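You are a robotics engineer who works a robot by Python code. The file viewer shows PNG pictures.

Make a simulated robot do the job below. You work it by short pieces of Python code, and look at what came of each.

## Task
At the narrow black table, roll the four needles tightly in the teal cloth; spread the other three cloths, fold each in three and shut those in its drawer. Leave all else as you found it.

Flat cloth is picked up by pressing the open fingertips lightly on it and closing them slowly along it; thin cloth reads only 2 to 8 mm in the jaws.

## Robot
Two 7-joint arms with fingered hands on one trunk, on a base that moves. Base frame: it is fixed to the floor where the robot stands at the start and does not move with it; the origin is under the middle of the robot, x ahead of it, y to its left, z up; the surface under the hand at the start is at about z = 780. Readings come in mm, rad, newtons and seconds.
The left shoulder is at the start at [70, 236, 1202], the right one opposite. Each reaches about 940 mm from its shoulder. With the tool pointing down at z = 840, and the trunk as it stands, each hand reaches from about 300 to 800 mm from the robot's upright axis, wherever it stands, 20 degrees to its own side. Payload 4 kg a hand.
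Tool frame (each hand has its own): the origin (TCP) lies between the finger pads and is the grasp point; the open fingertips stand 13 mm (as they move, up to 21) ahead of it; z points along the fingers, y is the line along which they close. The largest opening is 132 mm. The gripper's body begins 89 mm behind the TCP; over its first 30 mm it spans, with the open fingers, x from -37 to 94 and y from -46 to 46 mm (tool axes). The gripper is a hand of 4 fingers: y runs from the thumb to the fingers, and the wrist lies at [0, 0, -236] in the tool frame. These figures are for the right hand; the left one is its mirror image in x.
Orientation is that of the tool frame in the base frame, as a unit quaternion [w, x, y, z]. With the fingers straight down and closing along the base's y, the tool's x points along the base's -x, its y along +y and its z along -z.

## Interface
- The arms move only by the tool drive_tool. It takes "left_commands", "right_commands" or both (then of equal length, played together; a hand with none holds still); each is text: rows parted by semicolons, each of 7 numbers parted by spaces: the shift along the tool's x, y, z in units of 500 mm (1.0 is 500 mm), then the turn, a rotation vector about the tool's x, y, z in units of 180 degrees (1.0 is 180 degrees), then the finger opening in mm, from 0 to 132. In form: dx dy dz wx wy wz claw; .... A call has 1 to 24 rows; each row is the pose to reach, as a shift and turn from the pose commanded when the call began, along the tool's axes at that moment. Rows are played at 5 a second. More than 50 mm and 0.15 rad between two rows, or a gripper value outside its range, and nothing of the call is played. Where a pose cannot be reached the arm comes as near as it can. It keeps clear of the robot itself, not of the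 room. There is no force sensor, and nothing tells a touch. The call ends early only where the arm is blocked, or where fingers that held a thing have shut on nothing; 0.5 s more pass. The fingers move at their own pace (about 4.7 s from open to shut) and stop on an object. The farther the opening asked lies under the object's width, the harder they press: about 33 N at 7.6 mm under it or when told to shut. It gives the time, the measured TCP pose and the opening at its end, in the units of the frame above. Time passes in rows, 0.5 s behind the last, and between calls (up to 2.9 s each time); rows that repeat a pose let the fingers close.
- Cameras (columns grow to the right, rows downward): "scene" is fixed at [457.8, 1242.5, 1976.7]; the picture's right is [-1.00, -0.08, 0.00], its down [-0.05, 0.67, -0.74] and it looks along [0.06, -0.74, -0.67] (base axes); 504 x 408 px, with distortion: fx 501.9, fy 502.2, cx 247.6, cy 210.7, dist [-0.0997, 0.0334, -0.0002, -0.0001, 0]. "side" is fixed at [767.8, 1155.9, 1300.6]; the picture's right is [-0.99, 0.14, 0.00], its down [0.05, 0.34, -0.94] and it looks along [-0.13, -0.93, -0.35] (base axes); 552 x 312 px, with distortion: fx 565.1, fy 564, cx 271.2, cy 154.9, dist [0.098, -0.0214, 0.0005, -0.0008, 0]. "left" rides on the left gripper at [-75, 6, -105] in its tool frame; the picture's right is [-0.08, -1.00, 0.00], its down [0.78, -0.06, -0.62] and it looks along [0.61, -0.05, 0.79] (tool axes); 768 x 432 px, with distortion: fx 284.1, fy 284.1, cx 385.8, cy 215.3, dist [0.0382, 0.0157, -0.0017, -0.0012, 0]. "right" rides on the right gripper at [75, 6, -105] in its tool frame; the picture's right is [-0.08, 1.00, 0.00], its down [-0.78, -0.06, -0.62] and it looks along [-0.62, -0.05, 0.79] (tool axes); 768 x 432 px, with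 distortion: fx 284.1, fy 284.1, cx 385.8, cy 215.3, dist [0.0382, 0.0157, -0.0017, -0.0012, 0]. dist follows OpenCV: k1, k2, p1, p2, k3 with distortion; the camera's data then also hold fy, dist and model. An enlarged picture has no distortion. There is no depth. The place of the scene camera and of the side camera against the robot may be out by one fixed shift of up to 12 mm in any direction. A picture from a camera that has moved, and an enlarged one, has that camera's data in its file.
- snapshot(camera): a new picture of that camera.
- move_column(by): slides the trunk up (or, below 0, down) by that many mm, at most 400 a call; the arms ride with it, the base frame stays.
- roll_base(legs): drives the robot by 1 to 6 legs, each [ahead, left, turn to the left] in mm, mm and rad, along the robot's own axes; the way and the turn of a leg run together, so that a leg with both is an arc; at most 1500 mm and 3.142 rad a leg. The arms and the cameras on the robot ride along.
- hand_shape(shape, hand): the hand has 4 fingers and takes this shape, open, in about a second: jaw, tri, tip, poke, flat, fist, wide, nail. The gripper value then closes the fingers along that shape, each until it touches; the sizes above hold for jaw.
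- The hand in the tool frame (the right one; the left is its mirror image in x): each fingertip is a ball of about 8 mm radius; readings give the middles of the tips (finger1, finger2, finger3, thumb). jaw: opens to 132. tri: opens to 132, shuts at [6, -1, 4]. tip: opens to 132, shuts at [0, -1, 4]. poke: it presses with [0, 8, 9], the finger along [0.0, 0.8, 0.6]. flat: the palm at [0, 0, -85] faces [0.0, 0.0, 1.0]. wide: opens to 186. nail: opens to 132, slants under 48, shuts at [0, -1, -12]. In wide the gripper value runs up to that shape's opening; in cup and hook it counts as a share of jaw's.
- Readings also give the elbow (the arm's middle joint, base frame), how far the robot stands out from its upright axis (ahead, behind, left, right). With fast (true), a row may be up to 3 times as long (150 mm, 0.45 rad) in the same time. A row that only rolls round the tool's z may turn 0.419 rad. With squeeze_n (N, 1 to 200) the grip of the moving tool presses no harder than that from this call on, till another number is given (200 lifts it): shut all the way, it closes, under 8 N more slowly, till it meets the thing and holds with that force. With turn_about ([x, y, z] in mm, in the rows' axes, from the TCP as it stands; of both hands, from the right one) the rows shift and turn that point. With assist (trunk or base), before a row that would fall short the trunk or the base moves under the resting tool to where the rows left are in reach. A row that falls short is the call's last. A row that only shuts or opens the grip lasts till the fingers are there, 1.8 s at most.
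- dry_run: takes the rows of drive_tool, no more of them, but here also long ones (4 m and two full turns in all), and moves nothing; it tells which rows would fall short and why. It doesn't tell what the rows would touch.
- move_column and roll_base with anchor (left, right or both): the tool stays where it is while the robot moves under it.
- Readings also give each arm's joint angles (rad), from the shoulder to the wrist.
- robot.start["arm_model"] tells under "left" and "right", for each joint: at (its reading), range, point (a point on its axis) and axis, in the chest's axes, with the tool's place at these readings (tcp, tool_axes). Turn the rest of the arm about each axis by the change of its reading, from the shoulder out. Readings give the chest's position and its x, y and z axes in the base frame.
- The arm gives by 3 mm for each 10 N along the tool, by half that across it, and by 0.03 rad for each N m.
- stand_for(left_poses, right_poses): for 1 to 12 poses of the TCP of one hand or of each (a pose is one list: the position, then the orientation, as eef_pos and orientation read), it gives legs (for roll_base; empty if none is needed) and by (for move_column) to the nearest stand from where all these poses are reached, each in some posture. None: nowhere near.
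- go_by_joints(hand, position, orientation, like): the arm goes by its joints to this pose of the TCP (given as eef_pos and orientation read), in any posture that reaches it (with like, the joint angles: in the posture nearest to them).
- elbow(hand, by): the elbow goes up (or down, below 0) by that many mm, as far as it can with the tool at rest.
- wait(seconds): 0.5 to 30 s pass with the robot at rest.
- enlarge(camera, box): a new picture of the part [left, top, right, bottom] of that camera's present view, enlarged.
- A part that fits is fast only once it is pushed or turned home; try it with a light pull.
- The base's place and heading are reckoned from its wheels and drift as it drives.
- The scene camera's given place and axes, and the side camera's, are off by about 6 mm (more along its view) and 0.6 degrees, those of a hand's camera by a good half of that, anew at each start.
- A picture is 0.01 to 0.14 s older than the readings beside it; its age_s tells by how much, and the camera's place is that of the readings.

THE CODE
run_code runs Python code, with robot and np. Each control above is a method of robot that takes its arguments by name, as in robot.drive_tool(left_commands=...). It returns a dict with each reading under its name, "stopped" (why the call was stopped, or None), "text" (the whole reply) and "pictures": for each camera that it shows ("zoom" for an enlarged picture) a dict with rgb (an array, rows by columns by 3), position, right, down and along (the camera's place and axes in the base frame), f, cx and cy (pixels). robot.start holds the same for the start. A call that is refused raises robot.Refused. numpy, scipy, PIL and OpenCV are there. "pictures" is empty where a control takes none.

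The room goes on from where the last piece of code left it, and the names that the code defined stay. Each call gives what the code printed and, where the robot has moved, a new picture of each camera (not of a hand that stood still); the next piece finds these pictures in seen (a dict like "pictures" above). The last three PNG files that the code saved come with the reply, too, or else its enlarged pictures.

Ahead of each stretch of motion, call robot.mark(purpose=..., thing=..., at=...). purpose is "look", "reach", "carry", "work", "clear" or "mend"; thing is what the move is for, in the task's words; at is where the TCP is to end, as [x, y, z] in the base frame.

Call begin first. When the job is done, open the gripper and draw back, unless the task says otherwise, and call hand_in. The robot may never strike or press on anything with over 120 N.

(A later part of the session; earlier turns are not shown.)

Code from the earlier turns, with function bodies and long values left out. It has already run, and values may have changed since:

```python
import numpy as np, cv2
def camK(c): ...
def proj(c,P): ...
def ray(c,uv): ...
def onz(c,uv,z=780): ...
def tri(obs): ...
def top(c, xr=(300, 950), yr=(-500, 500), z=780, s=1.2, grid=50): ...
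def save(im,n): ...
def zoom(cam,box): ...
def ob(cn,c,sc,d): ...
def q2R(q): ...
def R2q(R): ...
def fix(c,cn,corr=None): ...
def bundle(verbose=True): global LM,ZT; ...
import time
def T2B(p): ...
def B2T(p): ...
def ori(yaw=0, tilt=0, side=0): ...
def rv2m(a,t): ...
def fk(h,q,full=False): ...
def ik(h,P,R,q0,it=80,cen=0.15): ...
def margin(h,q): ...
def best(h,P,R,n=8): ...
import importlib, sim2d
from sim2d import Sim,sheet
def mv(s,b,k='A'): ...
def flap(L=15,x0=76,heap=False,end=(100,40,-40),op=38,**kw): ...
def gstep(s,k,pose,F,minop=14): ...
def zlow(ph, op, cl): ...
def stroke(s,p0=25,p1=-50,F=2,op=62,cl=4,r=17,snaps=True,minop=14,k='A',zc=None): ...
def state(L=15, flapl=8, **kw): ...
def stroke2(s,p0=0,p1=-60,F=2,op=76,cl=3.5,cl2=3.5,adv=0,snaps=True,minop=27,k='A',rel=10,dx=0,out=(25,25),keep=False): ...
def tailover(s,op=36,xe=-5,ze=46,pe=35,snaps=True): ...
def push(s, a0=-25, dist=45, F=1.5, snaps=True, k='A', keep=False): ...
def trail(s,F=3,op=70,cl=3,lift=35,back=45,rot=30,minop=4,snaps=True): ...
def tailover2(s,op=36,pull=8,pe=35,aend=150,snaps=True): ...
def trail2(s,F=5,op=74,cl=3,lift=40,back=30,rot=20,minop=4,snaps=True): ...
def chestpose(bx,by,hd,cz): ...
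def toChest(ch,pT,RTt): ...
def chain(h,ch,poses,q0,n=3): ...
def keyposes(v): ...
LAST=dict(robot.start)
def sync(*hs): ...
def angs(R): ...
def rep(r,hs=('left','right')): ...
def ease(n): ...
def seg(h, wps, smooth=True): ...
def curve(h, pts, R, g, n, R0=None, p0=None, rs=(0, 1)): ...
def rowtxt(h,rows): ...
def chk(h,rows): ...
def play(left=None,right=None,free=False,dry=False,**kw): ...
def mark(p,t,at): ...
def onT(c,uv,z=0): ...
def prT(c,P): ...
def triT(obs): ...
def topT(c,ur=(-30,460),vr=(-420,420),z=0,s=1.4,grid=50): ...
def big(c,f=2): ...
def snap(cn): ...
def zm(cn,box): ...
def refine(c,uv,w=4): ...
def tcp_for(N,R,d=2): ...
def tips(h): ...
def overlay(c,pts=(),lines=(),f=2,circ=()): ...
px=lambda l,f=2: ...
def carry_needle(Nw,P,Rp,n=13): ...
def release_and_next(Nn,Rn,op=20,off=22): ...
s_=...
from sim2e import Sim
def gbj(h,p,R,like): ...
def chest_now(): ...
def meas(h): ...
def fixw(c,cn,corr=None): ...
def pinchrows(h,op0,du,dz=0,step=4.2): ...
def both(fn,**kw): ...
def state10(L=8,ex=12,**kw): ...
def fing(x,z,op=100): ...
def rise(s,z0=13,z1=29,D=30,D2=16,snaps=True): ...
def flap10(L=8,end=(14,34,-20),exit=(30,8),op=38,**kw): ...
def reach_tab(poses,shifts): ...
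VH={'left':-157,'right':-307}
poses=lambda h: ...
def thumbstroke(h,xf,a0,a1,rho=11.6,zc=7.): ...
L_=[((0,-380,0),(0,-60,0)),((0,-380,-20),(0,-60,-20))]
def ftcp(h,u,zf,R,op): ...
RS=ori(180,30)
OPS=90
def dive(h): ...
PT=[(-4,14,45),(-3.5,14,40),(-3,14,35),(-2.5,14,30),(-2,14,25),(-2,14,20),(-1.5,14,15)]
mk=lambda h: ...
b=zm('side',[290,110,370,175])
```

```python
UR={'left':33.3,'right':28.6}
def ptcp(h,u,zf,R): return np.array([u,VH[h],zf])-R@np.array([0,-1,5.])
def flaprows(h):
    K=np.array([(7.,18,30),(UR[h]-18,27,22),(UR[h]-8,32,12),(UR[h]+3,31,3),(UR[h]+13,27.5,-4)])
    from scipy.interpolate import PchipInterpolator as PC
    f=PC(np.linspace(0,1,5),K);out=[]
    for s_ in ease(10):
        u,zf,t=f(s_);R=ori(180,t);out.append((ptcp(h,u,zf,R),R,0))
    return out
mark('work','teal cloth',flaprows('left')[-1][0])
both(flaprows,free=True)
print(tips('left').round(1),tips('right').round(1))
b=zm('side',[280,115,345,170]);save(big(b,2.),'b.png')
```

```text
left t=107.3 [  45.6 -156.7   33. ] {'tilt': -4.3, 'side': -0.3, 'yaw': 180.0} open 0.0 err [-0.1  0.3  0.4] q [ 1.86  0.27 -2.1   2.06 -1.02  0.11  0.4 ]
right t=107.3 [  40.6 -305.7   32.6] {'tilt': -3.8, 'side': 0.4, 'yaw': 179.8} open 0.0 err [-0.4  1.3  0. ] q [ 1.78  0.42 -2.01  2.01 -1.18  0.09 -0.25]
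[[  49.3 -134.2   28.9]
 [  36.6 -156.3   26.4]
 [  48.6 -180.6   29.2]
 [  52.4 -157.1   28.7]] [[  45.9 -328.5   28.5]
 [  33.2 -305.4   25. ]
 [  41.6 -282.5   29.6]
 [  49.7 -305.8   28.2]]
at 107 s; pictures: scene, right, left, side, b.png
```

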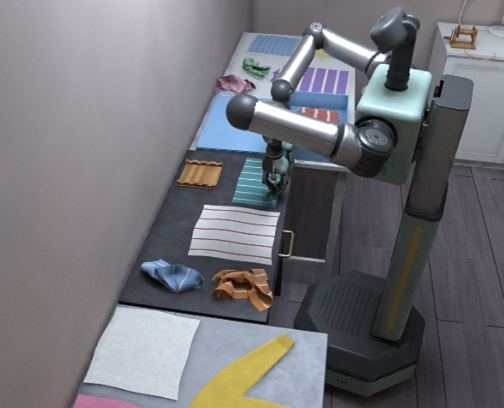

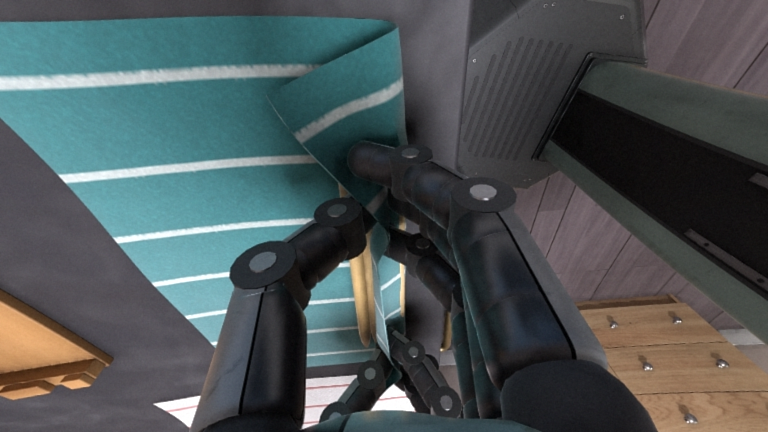

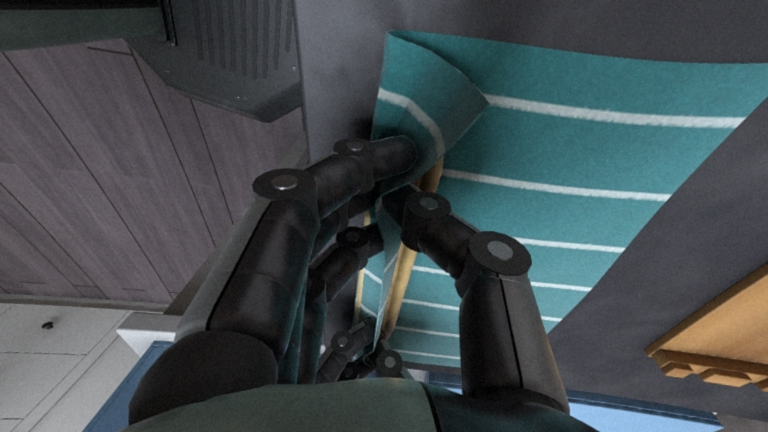

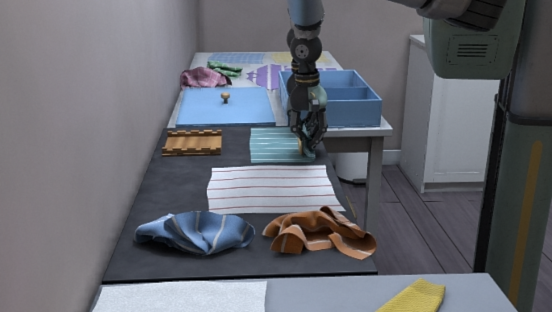

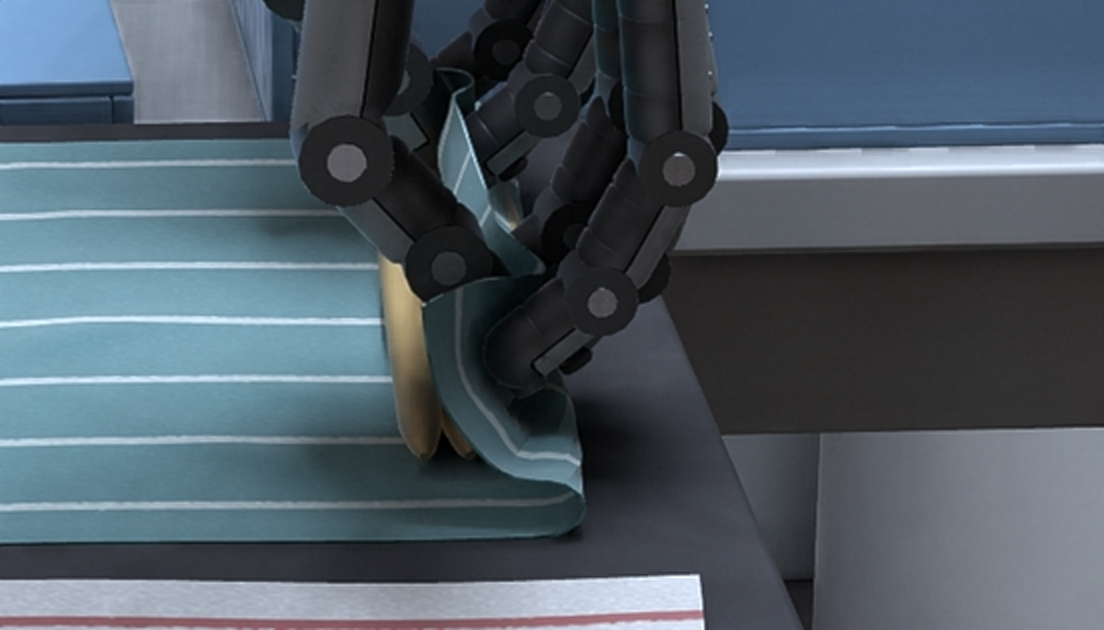

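```python
a=zm('left',[290,150,490,380]);b=zm('right',[290,150,490,380]);c=zm('scene',[245,155,305,215])
save(np.hstack([big(a,1.3)[:,250:750],big(b,1.3)[:,250:750]]),'a.png');save(big(c,2),'c.png')
```

```text
at 107 s; pictures: a.png, c.png
```

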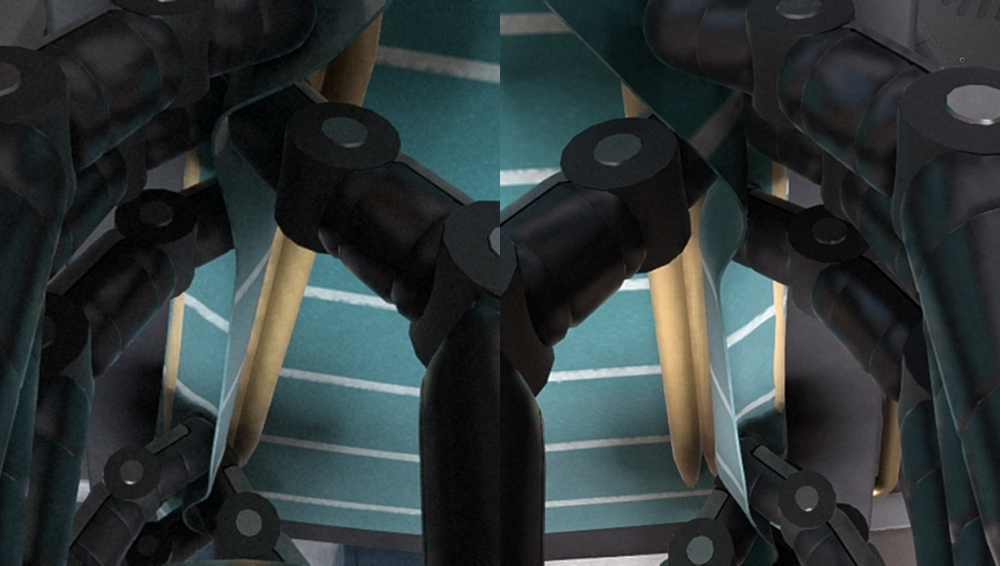

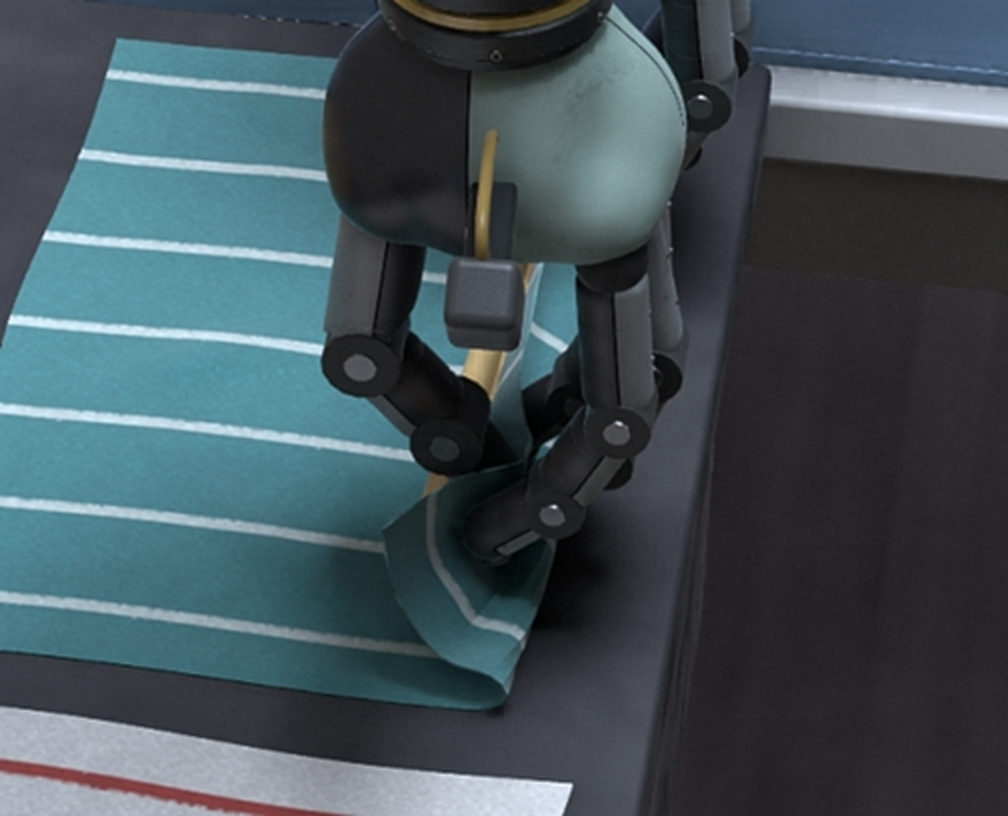

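```python
R0=ori(180,2)
def brush(h):
    u=UR[h];rows=[]
    for uf,zf,op,t in[(u+5,27,6,-3),(u+8,27,12,-2),(u+12,26.5,17,-1),(u+16,26,22,0),(u+20,25.7,28,1),(u+25,25.5,33,2),(u+30,25.5,36,2),(u+34,25.5,36,2),(u+36,29,36,2),(u+35,38,36,2),(u+30,48,36,2)]:
        R=ori(180,t);rows.append((ftcp(h,uf,zf,R,op),R,36))
    return rows
mark('work','teal cloth',brush('left')[7][0])
both(brush,free=True)
b=zm('side',[270,115,335,170]);save(big(b,2.),'b.png')
```

```text
left t=110.0 [  89.3 -155.6   53.9] {'tilt': 2.0, 'side': 0.3, 'yaw': 179.8} open 36.2 err [ 0.2  1.4 -0. ] q [ 1.93  0.26 -2.12  2.04 -1.04  0.09  0.36]
right t=110.0 [  84.5 -308.2   53.5] {'tilt': 1.7, 'side': 0.2, 'yaw': 179.9} open 35.4 err [ 0.1 -1.2 -0.4] q [ 1.82  0.41 -2.    1.96 -1.17  0.06 -0.29]
at 110 s; pictures: scene, right, left, side, b.png
```

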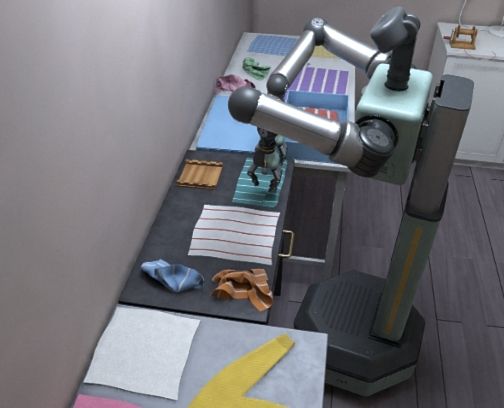

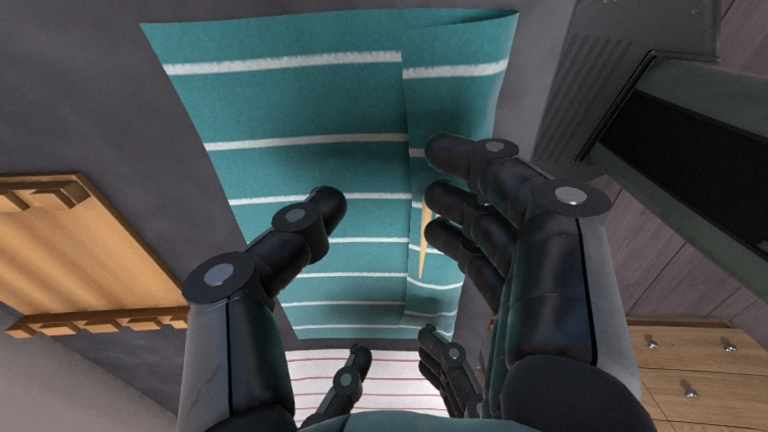

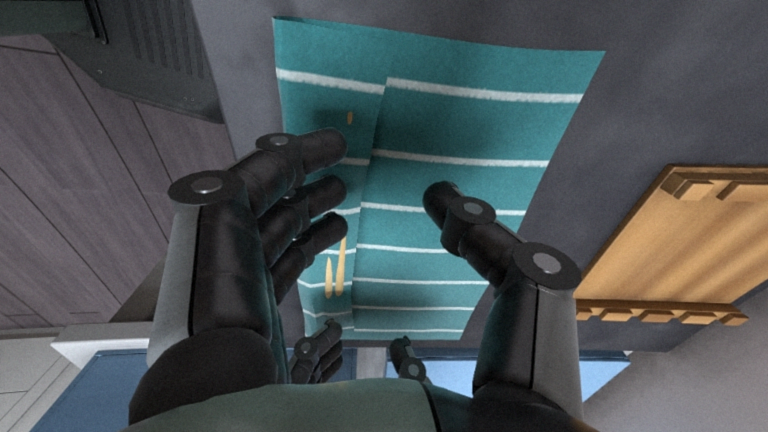

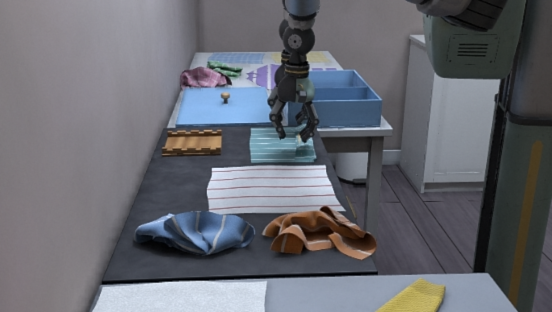

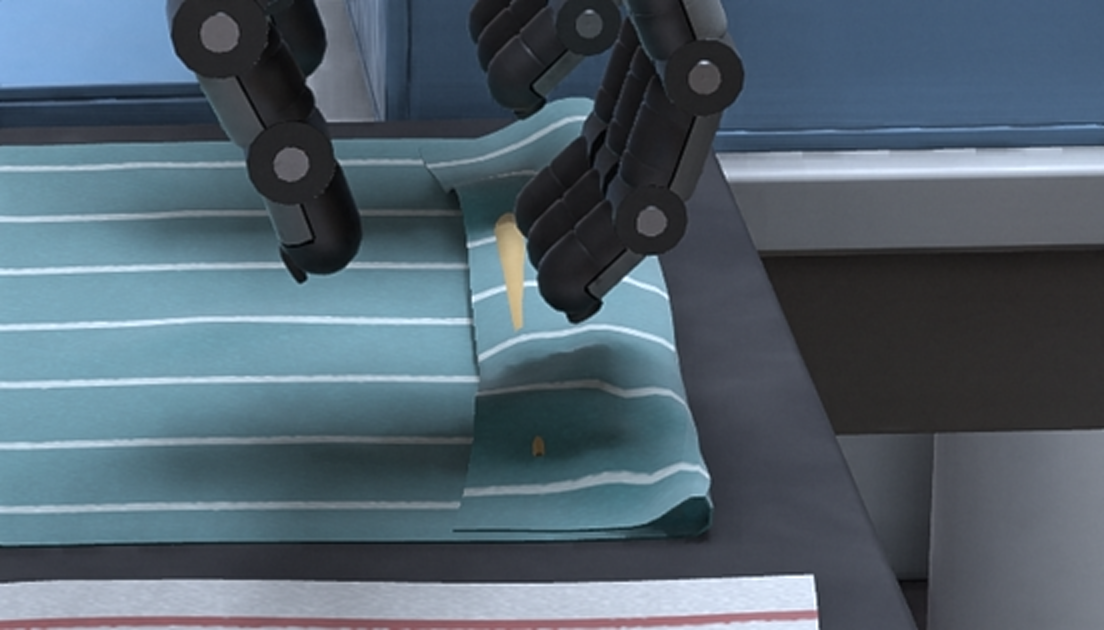

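```python
def pair(ur=(0,160),z=8,s=3.6):
    cr=snap('right');cl=snap('left')
    return np.hstack([topT(cl,ur,(-260,-70),z,s,10),topT(cr,ur,(-400,-210),z,s,10)])
save(pair((0,150),6),'a.png')
c=zm('scene',[228,150,305,215]);save(big(c,2),'c.png')
b=zm('side',[283,135,325,168]);save(big(b,2.),'b.png');print(onT(b,px([(0,0)]),0))
```

```text
[[ 124.915 -311.817    0.   ]]
at 110 s; pictures: a.png, c.png, b.png
```

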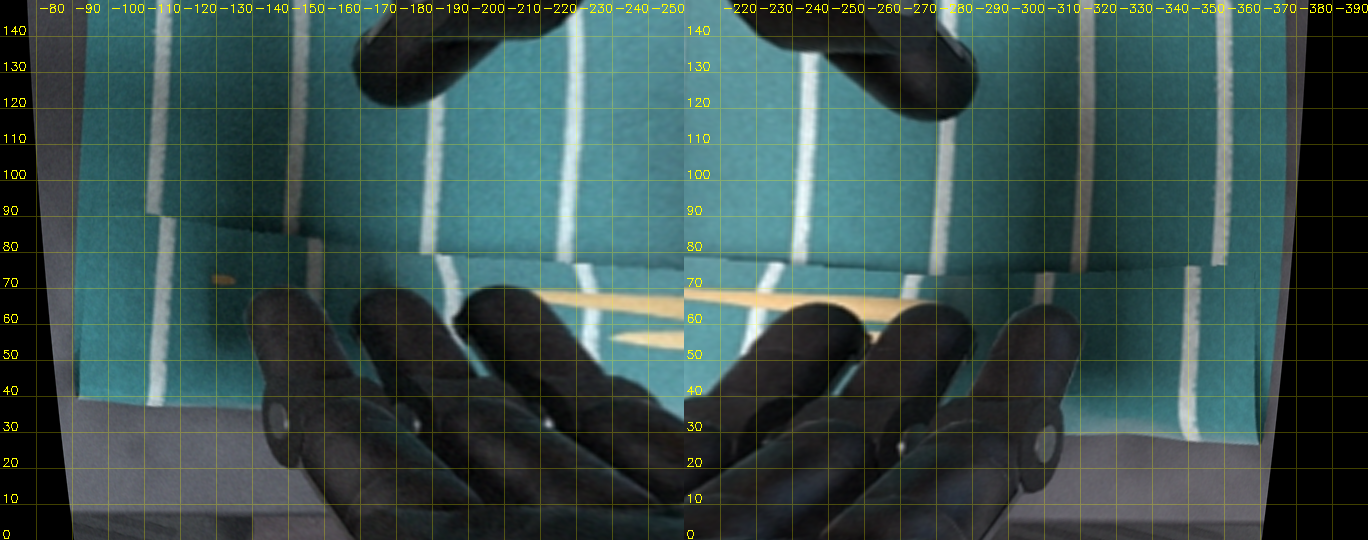

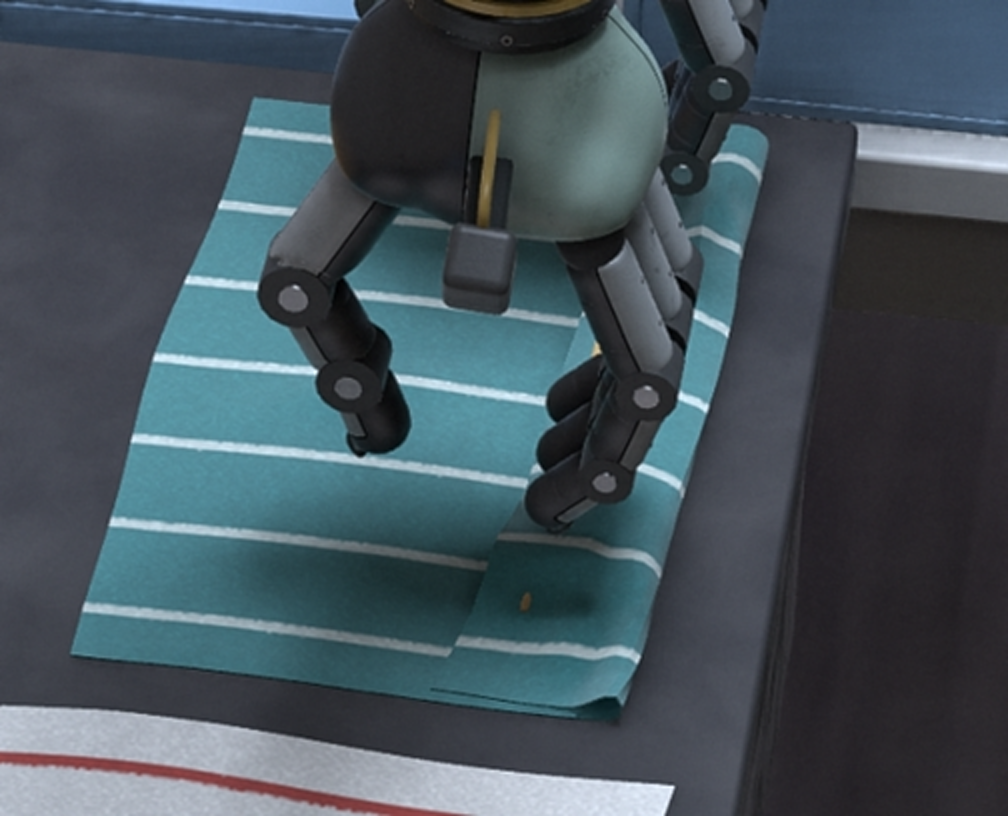

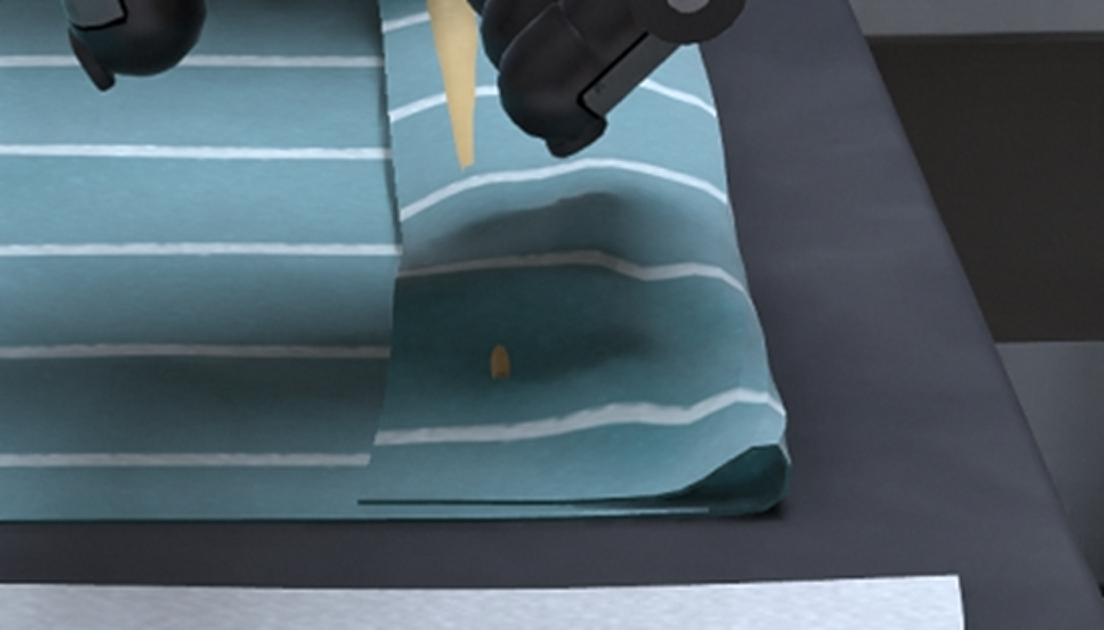

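```python
def stateflat(L=8,ex=4,slack=4,**kw):
    s=Sim([(0,0)],L=L,**kw);t=s.t;r=5+t/2+.1
    cs_=np.array([[10.02*i,0] for i in range(4)])+[0,t+5]
    arc=lambda c,a,b,n=10:[c+r*np.array([np.cos(q),np.sin(q)]) for q in np.radians(np.linspace(a,b,n))]
    pts=[(400,t/2),(-slack,t/2)]+arc(cs_[0]-[slack,0],-90,-270)+arc(cs_[3],90,45)+[np.array([41,t*1.6+.5]),np.array([90,t*1.55])]
    pts=np.array(pts,float);sl=np.r_[0,np.cumsum(np.linalg.norm(np.diff(pts,axis=0),axis=1))]
    q=sl[-2]+ex-np.arange(s.N)*s.l0
    s.x=np.c_[np.interp(q,sl,pts[:,0]),np.interp(q,sl,pts[:,1])];s.n=np.c_[cs_,np.zeros(4)];s.M=4;s.rest(40);return s
def fing(x,z,op=60,t=15):
    a=np.radians(t);return (x+(op/2+8)*np.cos(a)-5*np.sin(a),z+(op/2+8)*np.sin(a)+5*np.cos(a),t,op)
def rise2(s,z0=10,z1=26,D=28,D2=14,lead=3):
    xr=s.n[:,0].min();lay=s.t*(1+(s.wind()>520));x0=xr-13-lay+lead-3
    xs=min(x0,s.x[s.x[:,0]>xr-40,0].min()-9)
    s.h['A']=np.array(fing(xs-3,z0+15),float);mv(s,fing(xs-3,z0));mv(s,fing(x0,z0));F=0
    P=[(x0+D*(1-np.cos(f*np.pi/2))*.5+D*.5*f,z0+(z1-z0)*np.sin(f*np.pi/2)) for f in np.linspace(0,1,9)[1:]]+[(x0+D+D2*f,z1) for f in(.25,.5,.75,1)]
    for p in P: mv(s,fing(*p));F=max(F,s.F.get(('A',0),0))
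    mv(s,fing(P[-1][0],z1+20));s.drop('A');s.rest(25);s.snap('F%.0f'%F);return F
t0=time.time();rows=[]
for z1,D,D2 in((22,26,22),(25,28,18),(28,30,14),(32,34,10)):
  for L,kw in((7,dict(mcn=.8,mnn=.5,mcc=.7,t=1.6)),(9,dict(mcn=.5,mnn=.4,mcc=.45,mf=.9,t=1.6))):
    s=stateflat(L,0,4,**kw);s.snap(f'z{z1}')
    for i in range(7): rise2(s,z1=z1+i*.5,D=D,D2=D2)
    rows.append(s.frames)
print(time.time()-t0)
save(sheet([[f[45:,25:195] *1 if False else np.vstack([f[:16,:170],f[70:,25:195]]) for f in r] for r in rows],8),'sim.png')
```

```text
35.204320192337036
at 110 s; pictures: sim.png
```

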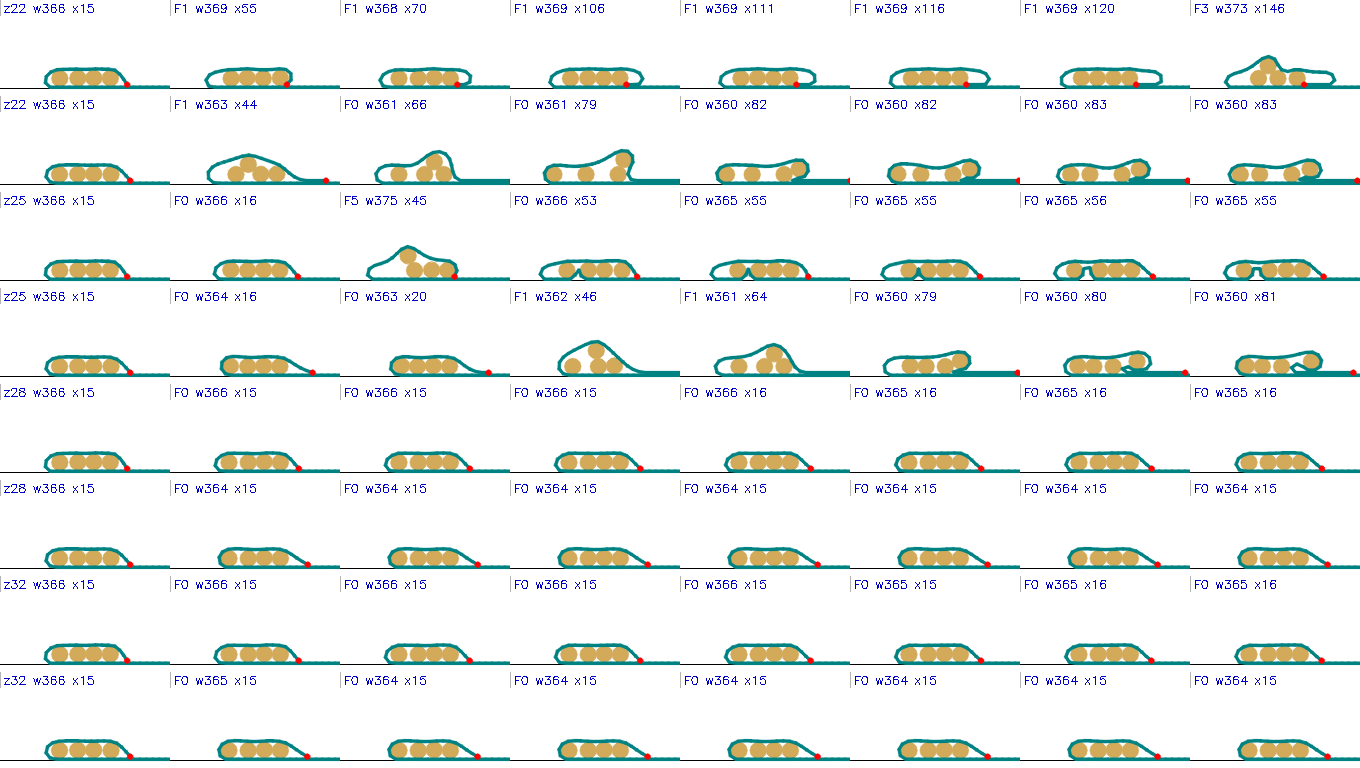

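```python
def two(F,T):
    F=np.array(F,float);T=np.array(T,float);d=T-F;D=np.hypot(*d);w=np.sqrt(D*D-1.5**2);ph=np.arctan2(d[1],d[0])-np.arcsin(1.5/D)
    ty=np.array([np.cos(ph),np.sin(ph)]);tz=np.array([np.sin(ph),-np.cos(ph)]);c=F+w/2*ty-5*tz
    return (c[0],c[1],np.degrees(ph),w-16)
def crop(f): return np.vstack([f[:16,:170],f[60:,25:195]])
def heapup(s,zt=12.5,zf=11.,z1=21,D=17,snaps=True,z2=27,D2=26):
    xr=s.n[:,0].min();xf=s.n[:,0].max();r=13+s.t
    T=np.array([xf+np.sqrt(r*r-(zt-s.t-5)**2)+.5,zt]);x0=xr-np.sqrt(r*r-(zf-s.t-5)**2)
    s.h['A']=np.array(two((x0-9,zf+15),T+[3,15]));mv(s,two((x0-9,zf),T+[3,0]));mv(s,two((x0,zf),T));F=0
    for f in np.linspace(0,1,7)[1:]: mv(s,two((x0+D*(f*.5+.5*f*f),zf+(z1-zf)*f),T));F=max(F,s.F.get(('A',0),0))
    if snaps:s.snap('F%.0f'%F)
    p=np.array([x0+D,z1]);mv(s,two(p,p+[62,6]))
    for f in np.linspace(0,1,7)[1:]:
        q=p+[D2*f,(z2-z1)*np.sin(min(1,f*1.5)*np.pi/2)];mv(s,two(q,q+[62,6]));F=max(F,s.F.get(('A',0),0))
    if snaps:s.snap('F%.0f'%F)
    mv(s,two(q+[0,20],q+[62,26]));s.drop('A');s.rest(25);s.snap('F%.0f'%F)
KW=[(7,dict(mcn=.8,mnn=.5,mcc=.7,t=1.6)),(9,dict(mcn=.5,mnn=.4,mcc=.45,mf=.9,t=1.6)),(6,dict(mcn=.6,mnn=.5,mcc=.9,mf=1.,t=1.3))]
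t0=time.time();rows=[]
for z1,D,z2 in((20,16,27),(24,20,28),(26,24,29)):
  fr=[]
  for L,kw in KW:
    s=stateflat(L,0,4,**kw);heapup(s,z1=z1,D=D,z2=z2);fr+=s.frames
  rows.append([crop(f) for f in fr])
print(time.time()-t0)
save(sheet(rows,9),'sim.png')
```

```text
8.211495399475098
at 110 s; pictures: sim.png
```

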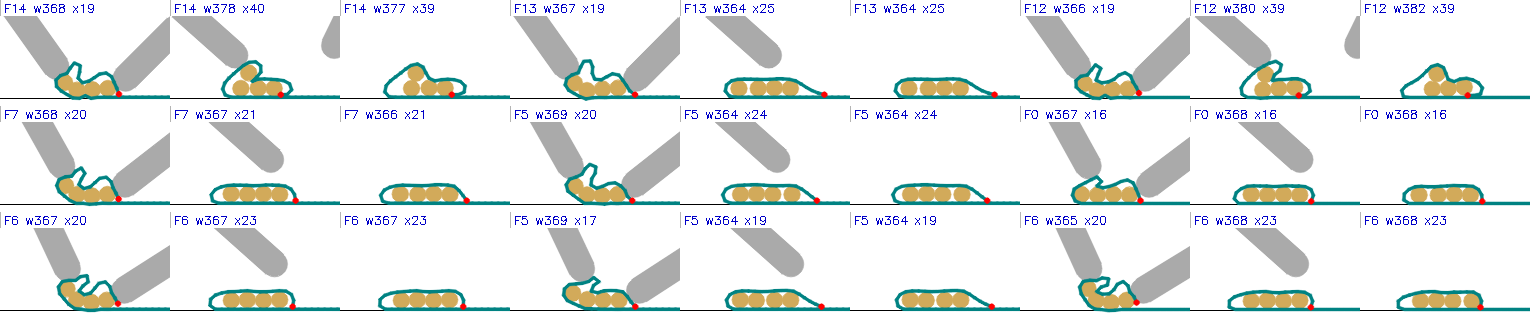

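```python
def squeeze(s,F=5,minop=19,zf=11.5,zt=13.5,turn=0,snaps=True,keepT=True):
    xr=s.n[:,0].min();xf=s.n[:,0].max();r=13+s.t
    T=np.array([xf+r+1,zt]);Fp=np.array([xr-r-8,zf]);s.h['A']=np.array(two(Fp+[0,15],T+[0,15]));mv(s,two(Fp,T))
    T=T-[2,0];mv(s,two(Fp,T))
    for i in range(130):
        f=.5*(s.F.get(('A',0),0)+s.F.get(('A',1),0));Fp[0]+=np.clip((F-f)*.2,-.2,.4);Fp[0]=min(Fp[0],T[0]-16-minop);s.step({'A':two(Fp,T)})
    if snaps:s.snap('op%.0f'%s.h['A'][3])
    D=np.hypot(*(T-Fp));a0=np.arctan2(Fp[1]-T[1],T[0]-Fp[0])
    for a in np.linspace(a0,np.radians(turn),int(turn/.8)+2)[1:]:
        f=.5*(s.F.get(('A',0),0)+s.F.get(('A',1),0));D=max(16+minop,D-np.clip((F-f)*.2,-.2,.4));Fp=T+D*np.array([-np.cos(a),np.sin(a)]);s.step({'A':two(Fp,T)})
    if snaps and turn:s.snap('op%.0f'%s.h['A'][3])
    return Fp,T
def letgo(s,Fp,T,push=0,z2=26):
    T2=Fp+[60,max(0,14-Fp[1])+3];mv(s,two(Fp,T2));q=Fp
    if push:
        for f in np.linspace(0,1,7)[1:]:
            q=Fp+[push*f,(z2-Fp[1])*np.sin(min(1,f*1.3)*np.pi/2)];mv(s,two(q,q+[60,3]))
    mv(s,two(q+[-3,22],q+[57,25]));s.drop('A');s.rest(25);s.snap('free')
t0=time.time();rows=[]
for turn,push in((0,0),(0,40),(25,30),(45,20)):
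  for L,kw in KW[:2]:
    s=stateflat(L,0,4,**kw);Fp,T=squeeze(s,turn=turn)
    if not turn:s.frames.append(s.frames[-1])
    letgo(s,Fp,T,push)
    for i in range(5): rise(s,z0=11.5,z1=26+i*.6,snaps=False)
    rows.append([crop(f) for f in s.frames])
print(time.time()-t0)
save(sheet(rows,8),'sim.png')
```

```text
34.96617770195007
at 110 s; pictures: sim.png
```

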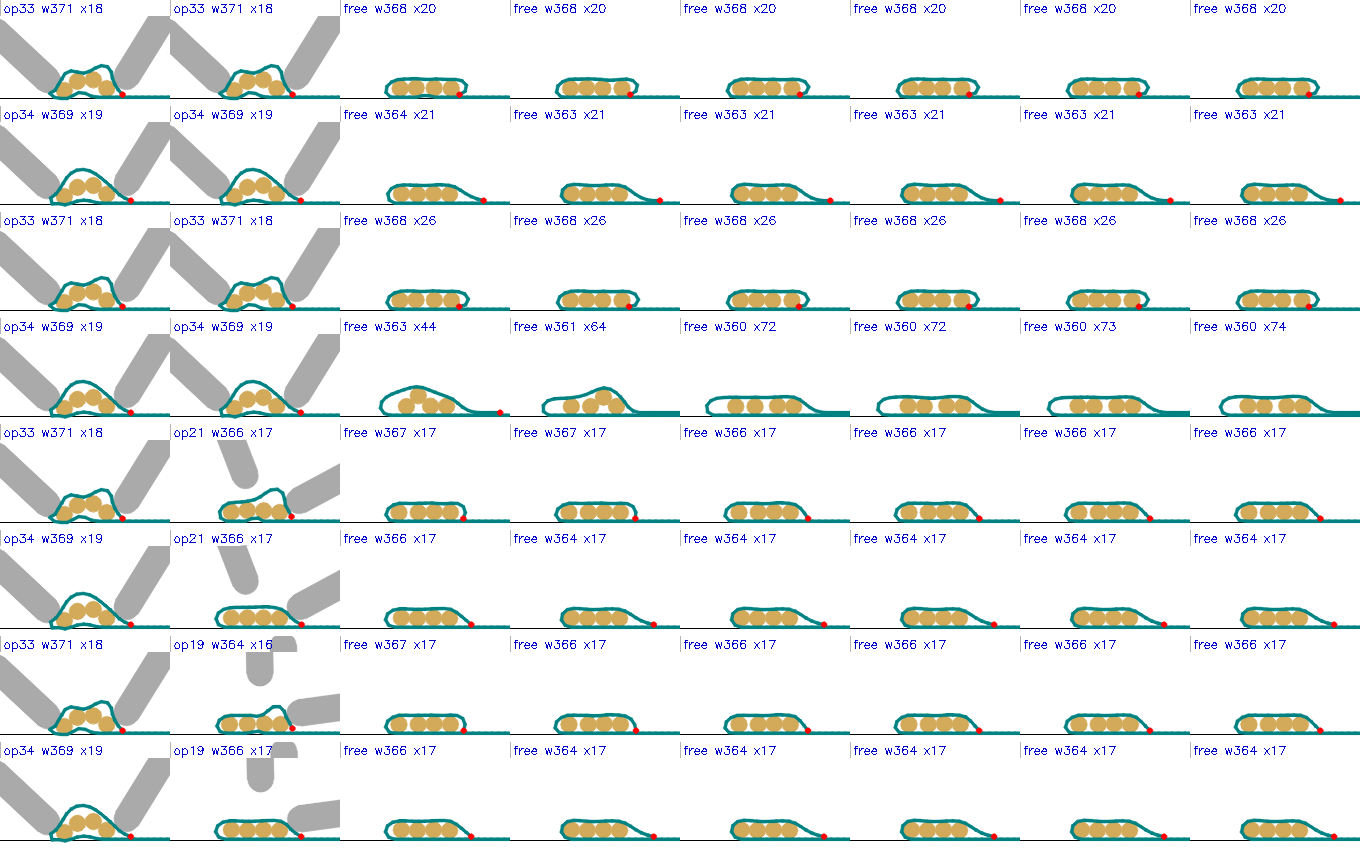

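```python
s3=s_.replace("i=np.where(x[:,1]<t/2+mg)[0];a,b,r=add(len(i),x[i,1]-t/2,s.mu['t'],5.,[('g',q) for q in i]);put(a,b,r,2*i,np.tile([0,1.],(len(i),1)))",
"dd,nn=s.sdf(x);i=np.where(dd<t/2+mg)[0];a,b,r=add(len(i),dd[i]-t/2,s.mu['t'],5.,[('g',q) for q in i]);put(a,b,r,2*i,nn[i])")
s3=s3.replace("i=np.where(n[:,1]<5+mg)[0]\n        if len(i):\n            a,b,r=add(len(i),n[i,1]-5,s.mu['t'],20.,[('h',q) for q in i]);put(a,b,r,2*N+3*i,np.tile([0,1.],(len(i),1)))",
"dd,nn=s.sdf(n[:,:2]);i=np.where(dd<5+mg)[0]\n        if len(i):\n            a,b,r=add(len(i),dd[i]-5,s.mu['t'],20.,[('h',q) for q in i]);put(a,b,r,2*N+3*i,nn[i])")
s3=s3.replace("    def caps(s,h):","""    xe=-1e4
    def sdf(s,P):
        q=np.c_[s.xe+3-P[:,0],P[:,1]+3];o=np.maximum(q,0);d=np.hypot(*o.T);nn=np.c_[-o[:,0],o[:,1]]/np.maximum(d,1e-9)[:,None];nn[d<1e-6]=[0,1]
        return d-3,nn
    def caps(s,h):""").replace("cv2.line(im,(0,H-8),(W,H-8),(0,0,0),1)","cv2.line(im,(max(0,int((s.xe-cx)*sc+W/2)),H-28),(W,H-28),(0,0,0),1)").replace("H-8-p[1]*sc","H-28-p[1]*sc")
assert s3.count('s.sdf')==2
open('sim2f.py','w').write(s3);import sim2f;importlib.reload(sim2f);from sim2f import Sim
def crop(f): return np.vstack([f[:16,:170],f[45:,25:195]])
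def plough(s,c=1,path=None,snaps=(2,4,6)):
    s.xe=s.n[:,0].min()-22;xe=s.xe;xf=s.n[:,0].max();r=13+s.t
    T=np.array([xf+r+1,13.]);Fp=np.array([xe-11.5,-3.]);s.h['A']=np.array(two(Fp,T+[0,10]));mv(s,two(Fp,T))
    for i in range(200):
        if s.n[:,0].min()<xe+c:break
        T=T-[.4,0];s.step({'A':two(Fp,T)})
    s.snap('rim');F=0
    for k,(u,z,du,dz) in enumerate(path):
        mv(s,two((xe+u,z),T+[du,dz]));F=max(F,s.F.get(('A',0),0))
        if k in snaps:s.snap('F%.0f'%F)
    mv(s,two((xe+u-2,z+22),T+[du,dz+22]));s.drop('A');s.rest(25);s.snap('F%.0f'%F)
PA=[(-10,3,0,0),(-6,9,0,0),(-1,13,0,1),(5,18,4,4),(13,23,25,12),(24,26,40,16),(40,26,55,16)]
t0=time.time();rows=[]
for c in(3,-3):
  for L,kw in KW:
    s=stateflat(L,0,4,**kw);plough(s,c,PA)
    for i in range(4): rise(s,z0=11.5,z1=25.5+i*.6,snaps=False)
    rows.append([crop(f) for f in s.frames])
print(time.time()-t0)
save(sheet(rows,9),'sim.png')
```

```text
28.42394995689392
at 110 s; pictures: sim.png
```

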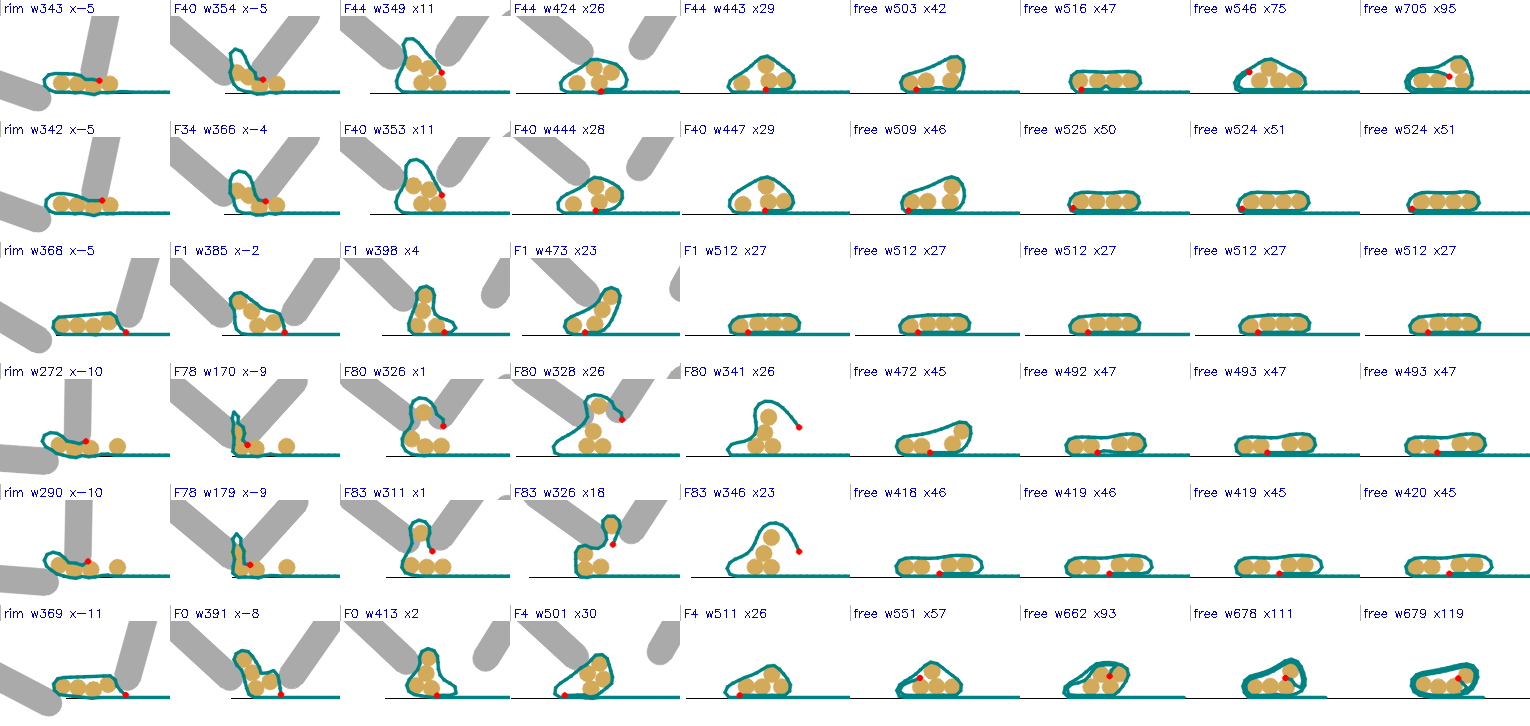

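```python
def perim(s):
    d=np.hypot(*(s.x[12:]-s.x[0]).T);return (12+np.argmin(d))*s.l0,d.min()
def plough2(s,c,path,block=True,snaps=(2,4,6)):
    xe=s.xe=s.n[:,0].min()-c;xf=s.n[:,0].max();r=13+s.t;s.rest(5)
    T0=np.array([xf+r+1.5,14.]);F=0
    for k,(u,z) in enumerate(path):
        Fp=np.array([xe+u,z]);T=Fp+[62,16]
        if block and k<=block:T=T0
        if k==0:s.h['A']=np.array(two(Fp,T))
        mv(s,two(Fp,T));F=max(F,s.F.get(('A',0),0))
        if k in snaps:s.snap('F%.0f'%F)
    mv(s,two(Fp+[-2,22],T+[0,22]));s.drop('A');s.rest(25);s.snap('F%.0f p%.0f'%(F,perim(s)[0]))
PB=[(-12,-12),(-10.5,0),(-7,7),(-2,12),(5,17),(13,21),(24,24),(38,24)]
t0=time.time();rows=[]
for ex in(-12,-20,-28):
  for L,kw in KW:
    fr=[]
    for c in(2,-3):
        s=stateflat(L,ex,2,**kw);s.snap(f'ex{ex} c{c}');plough2(s,c,PB,block=0,snaps=(3,5));rise(s,z0=11.5,z1=25,snaps=False);fr+=s.frames
    rows.append([crop(f)[:,10:160] for f in fr])
print(time.time()-t0)
save(sheet(rows,10),'sim.png')
```

```text
27.105862379074097
at 110 s; pictures: sim.png
```

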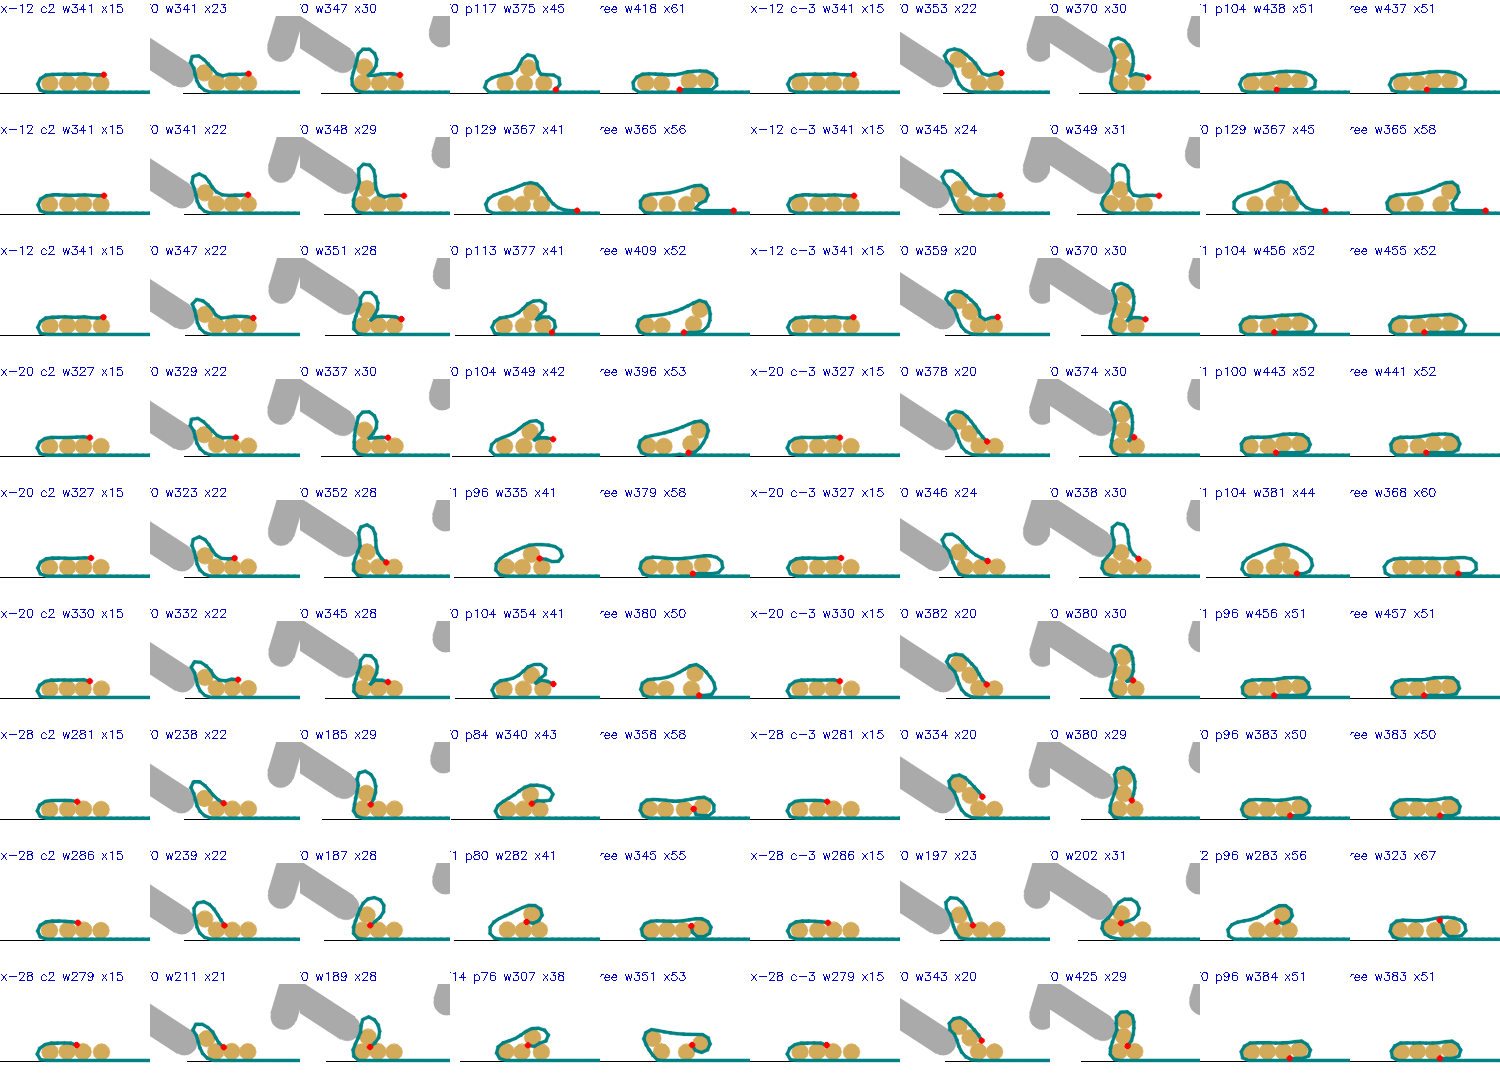

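```python
import inspect
s=snap('scene'); save(big(s['rgb'],2) if False else s['rgb'],'scene.png')
```

```text
at 110 s; pictures: scene.png
```

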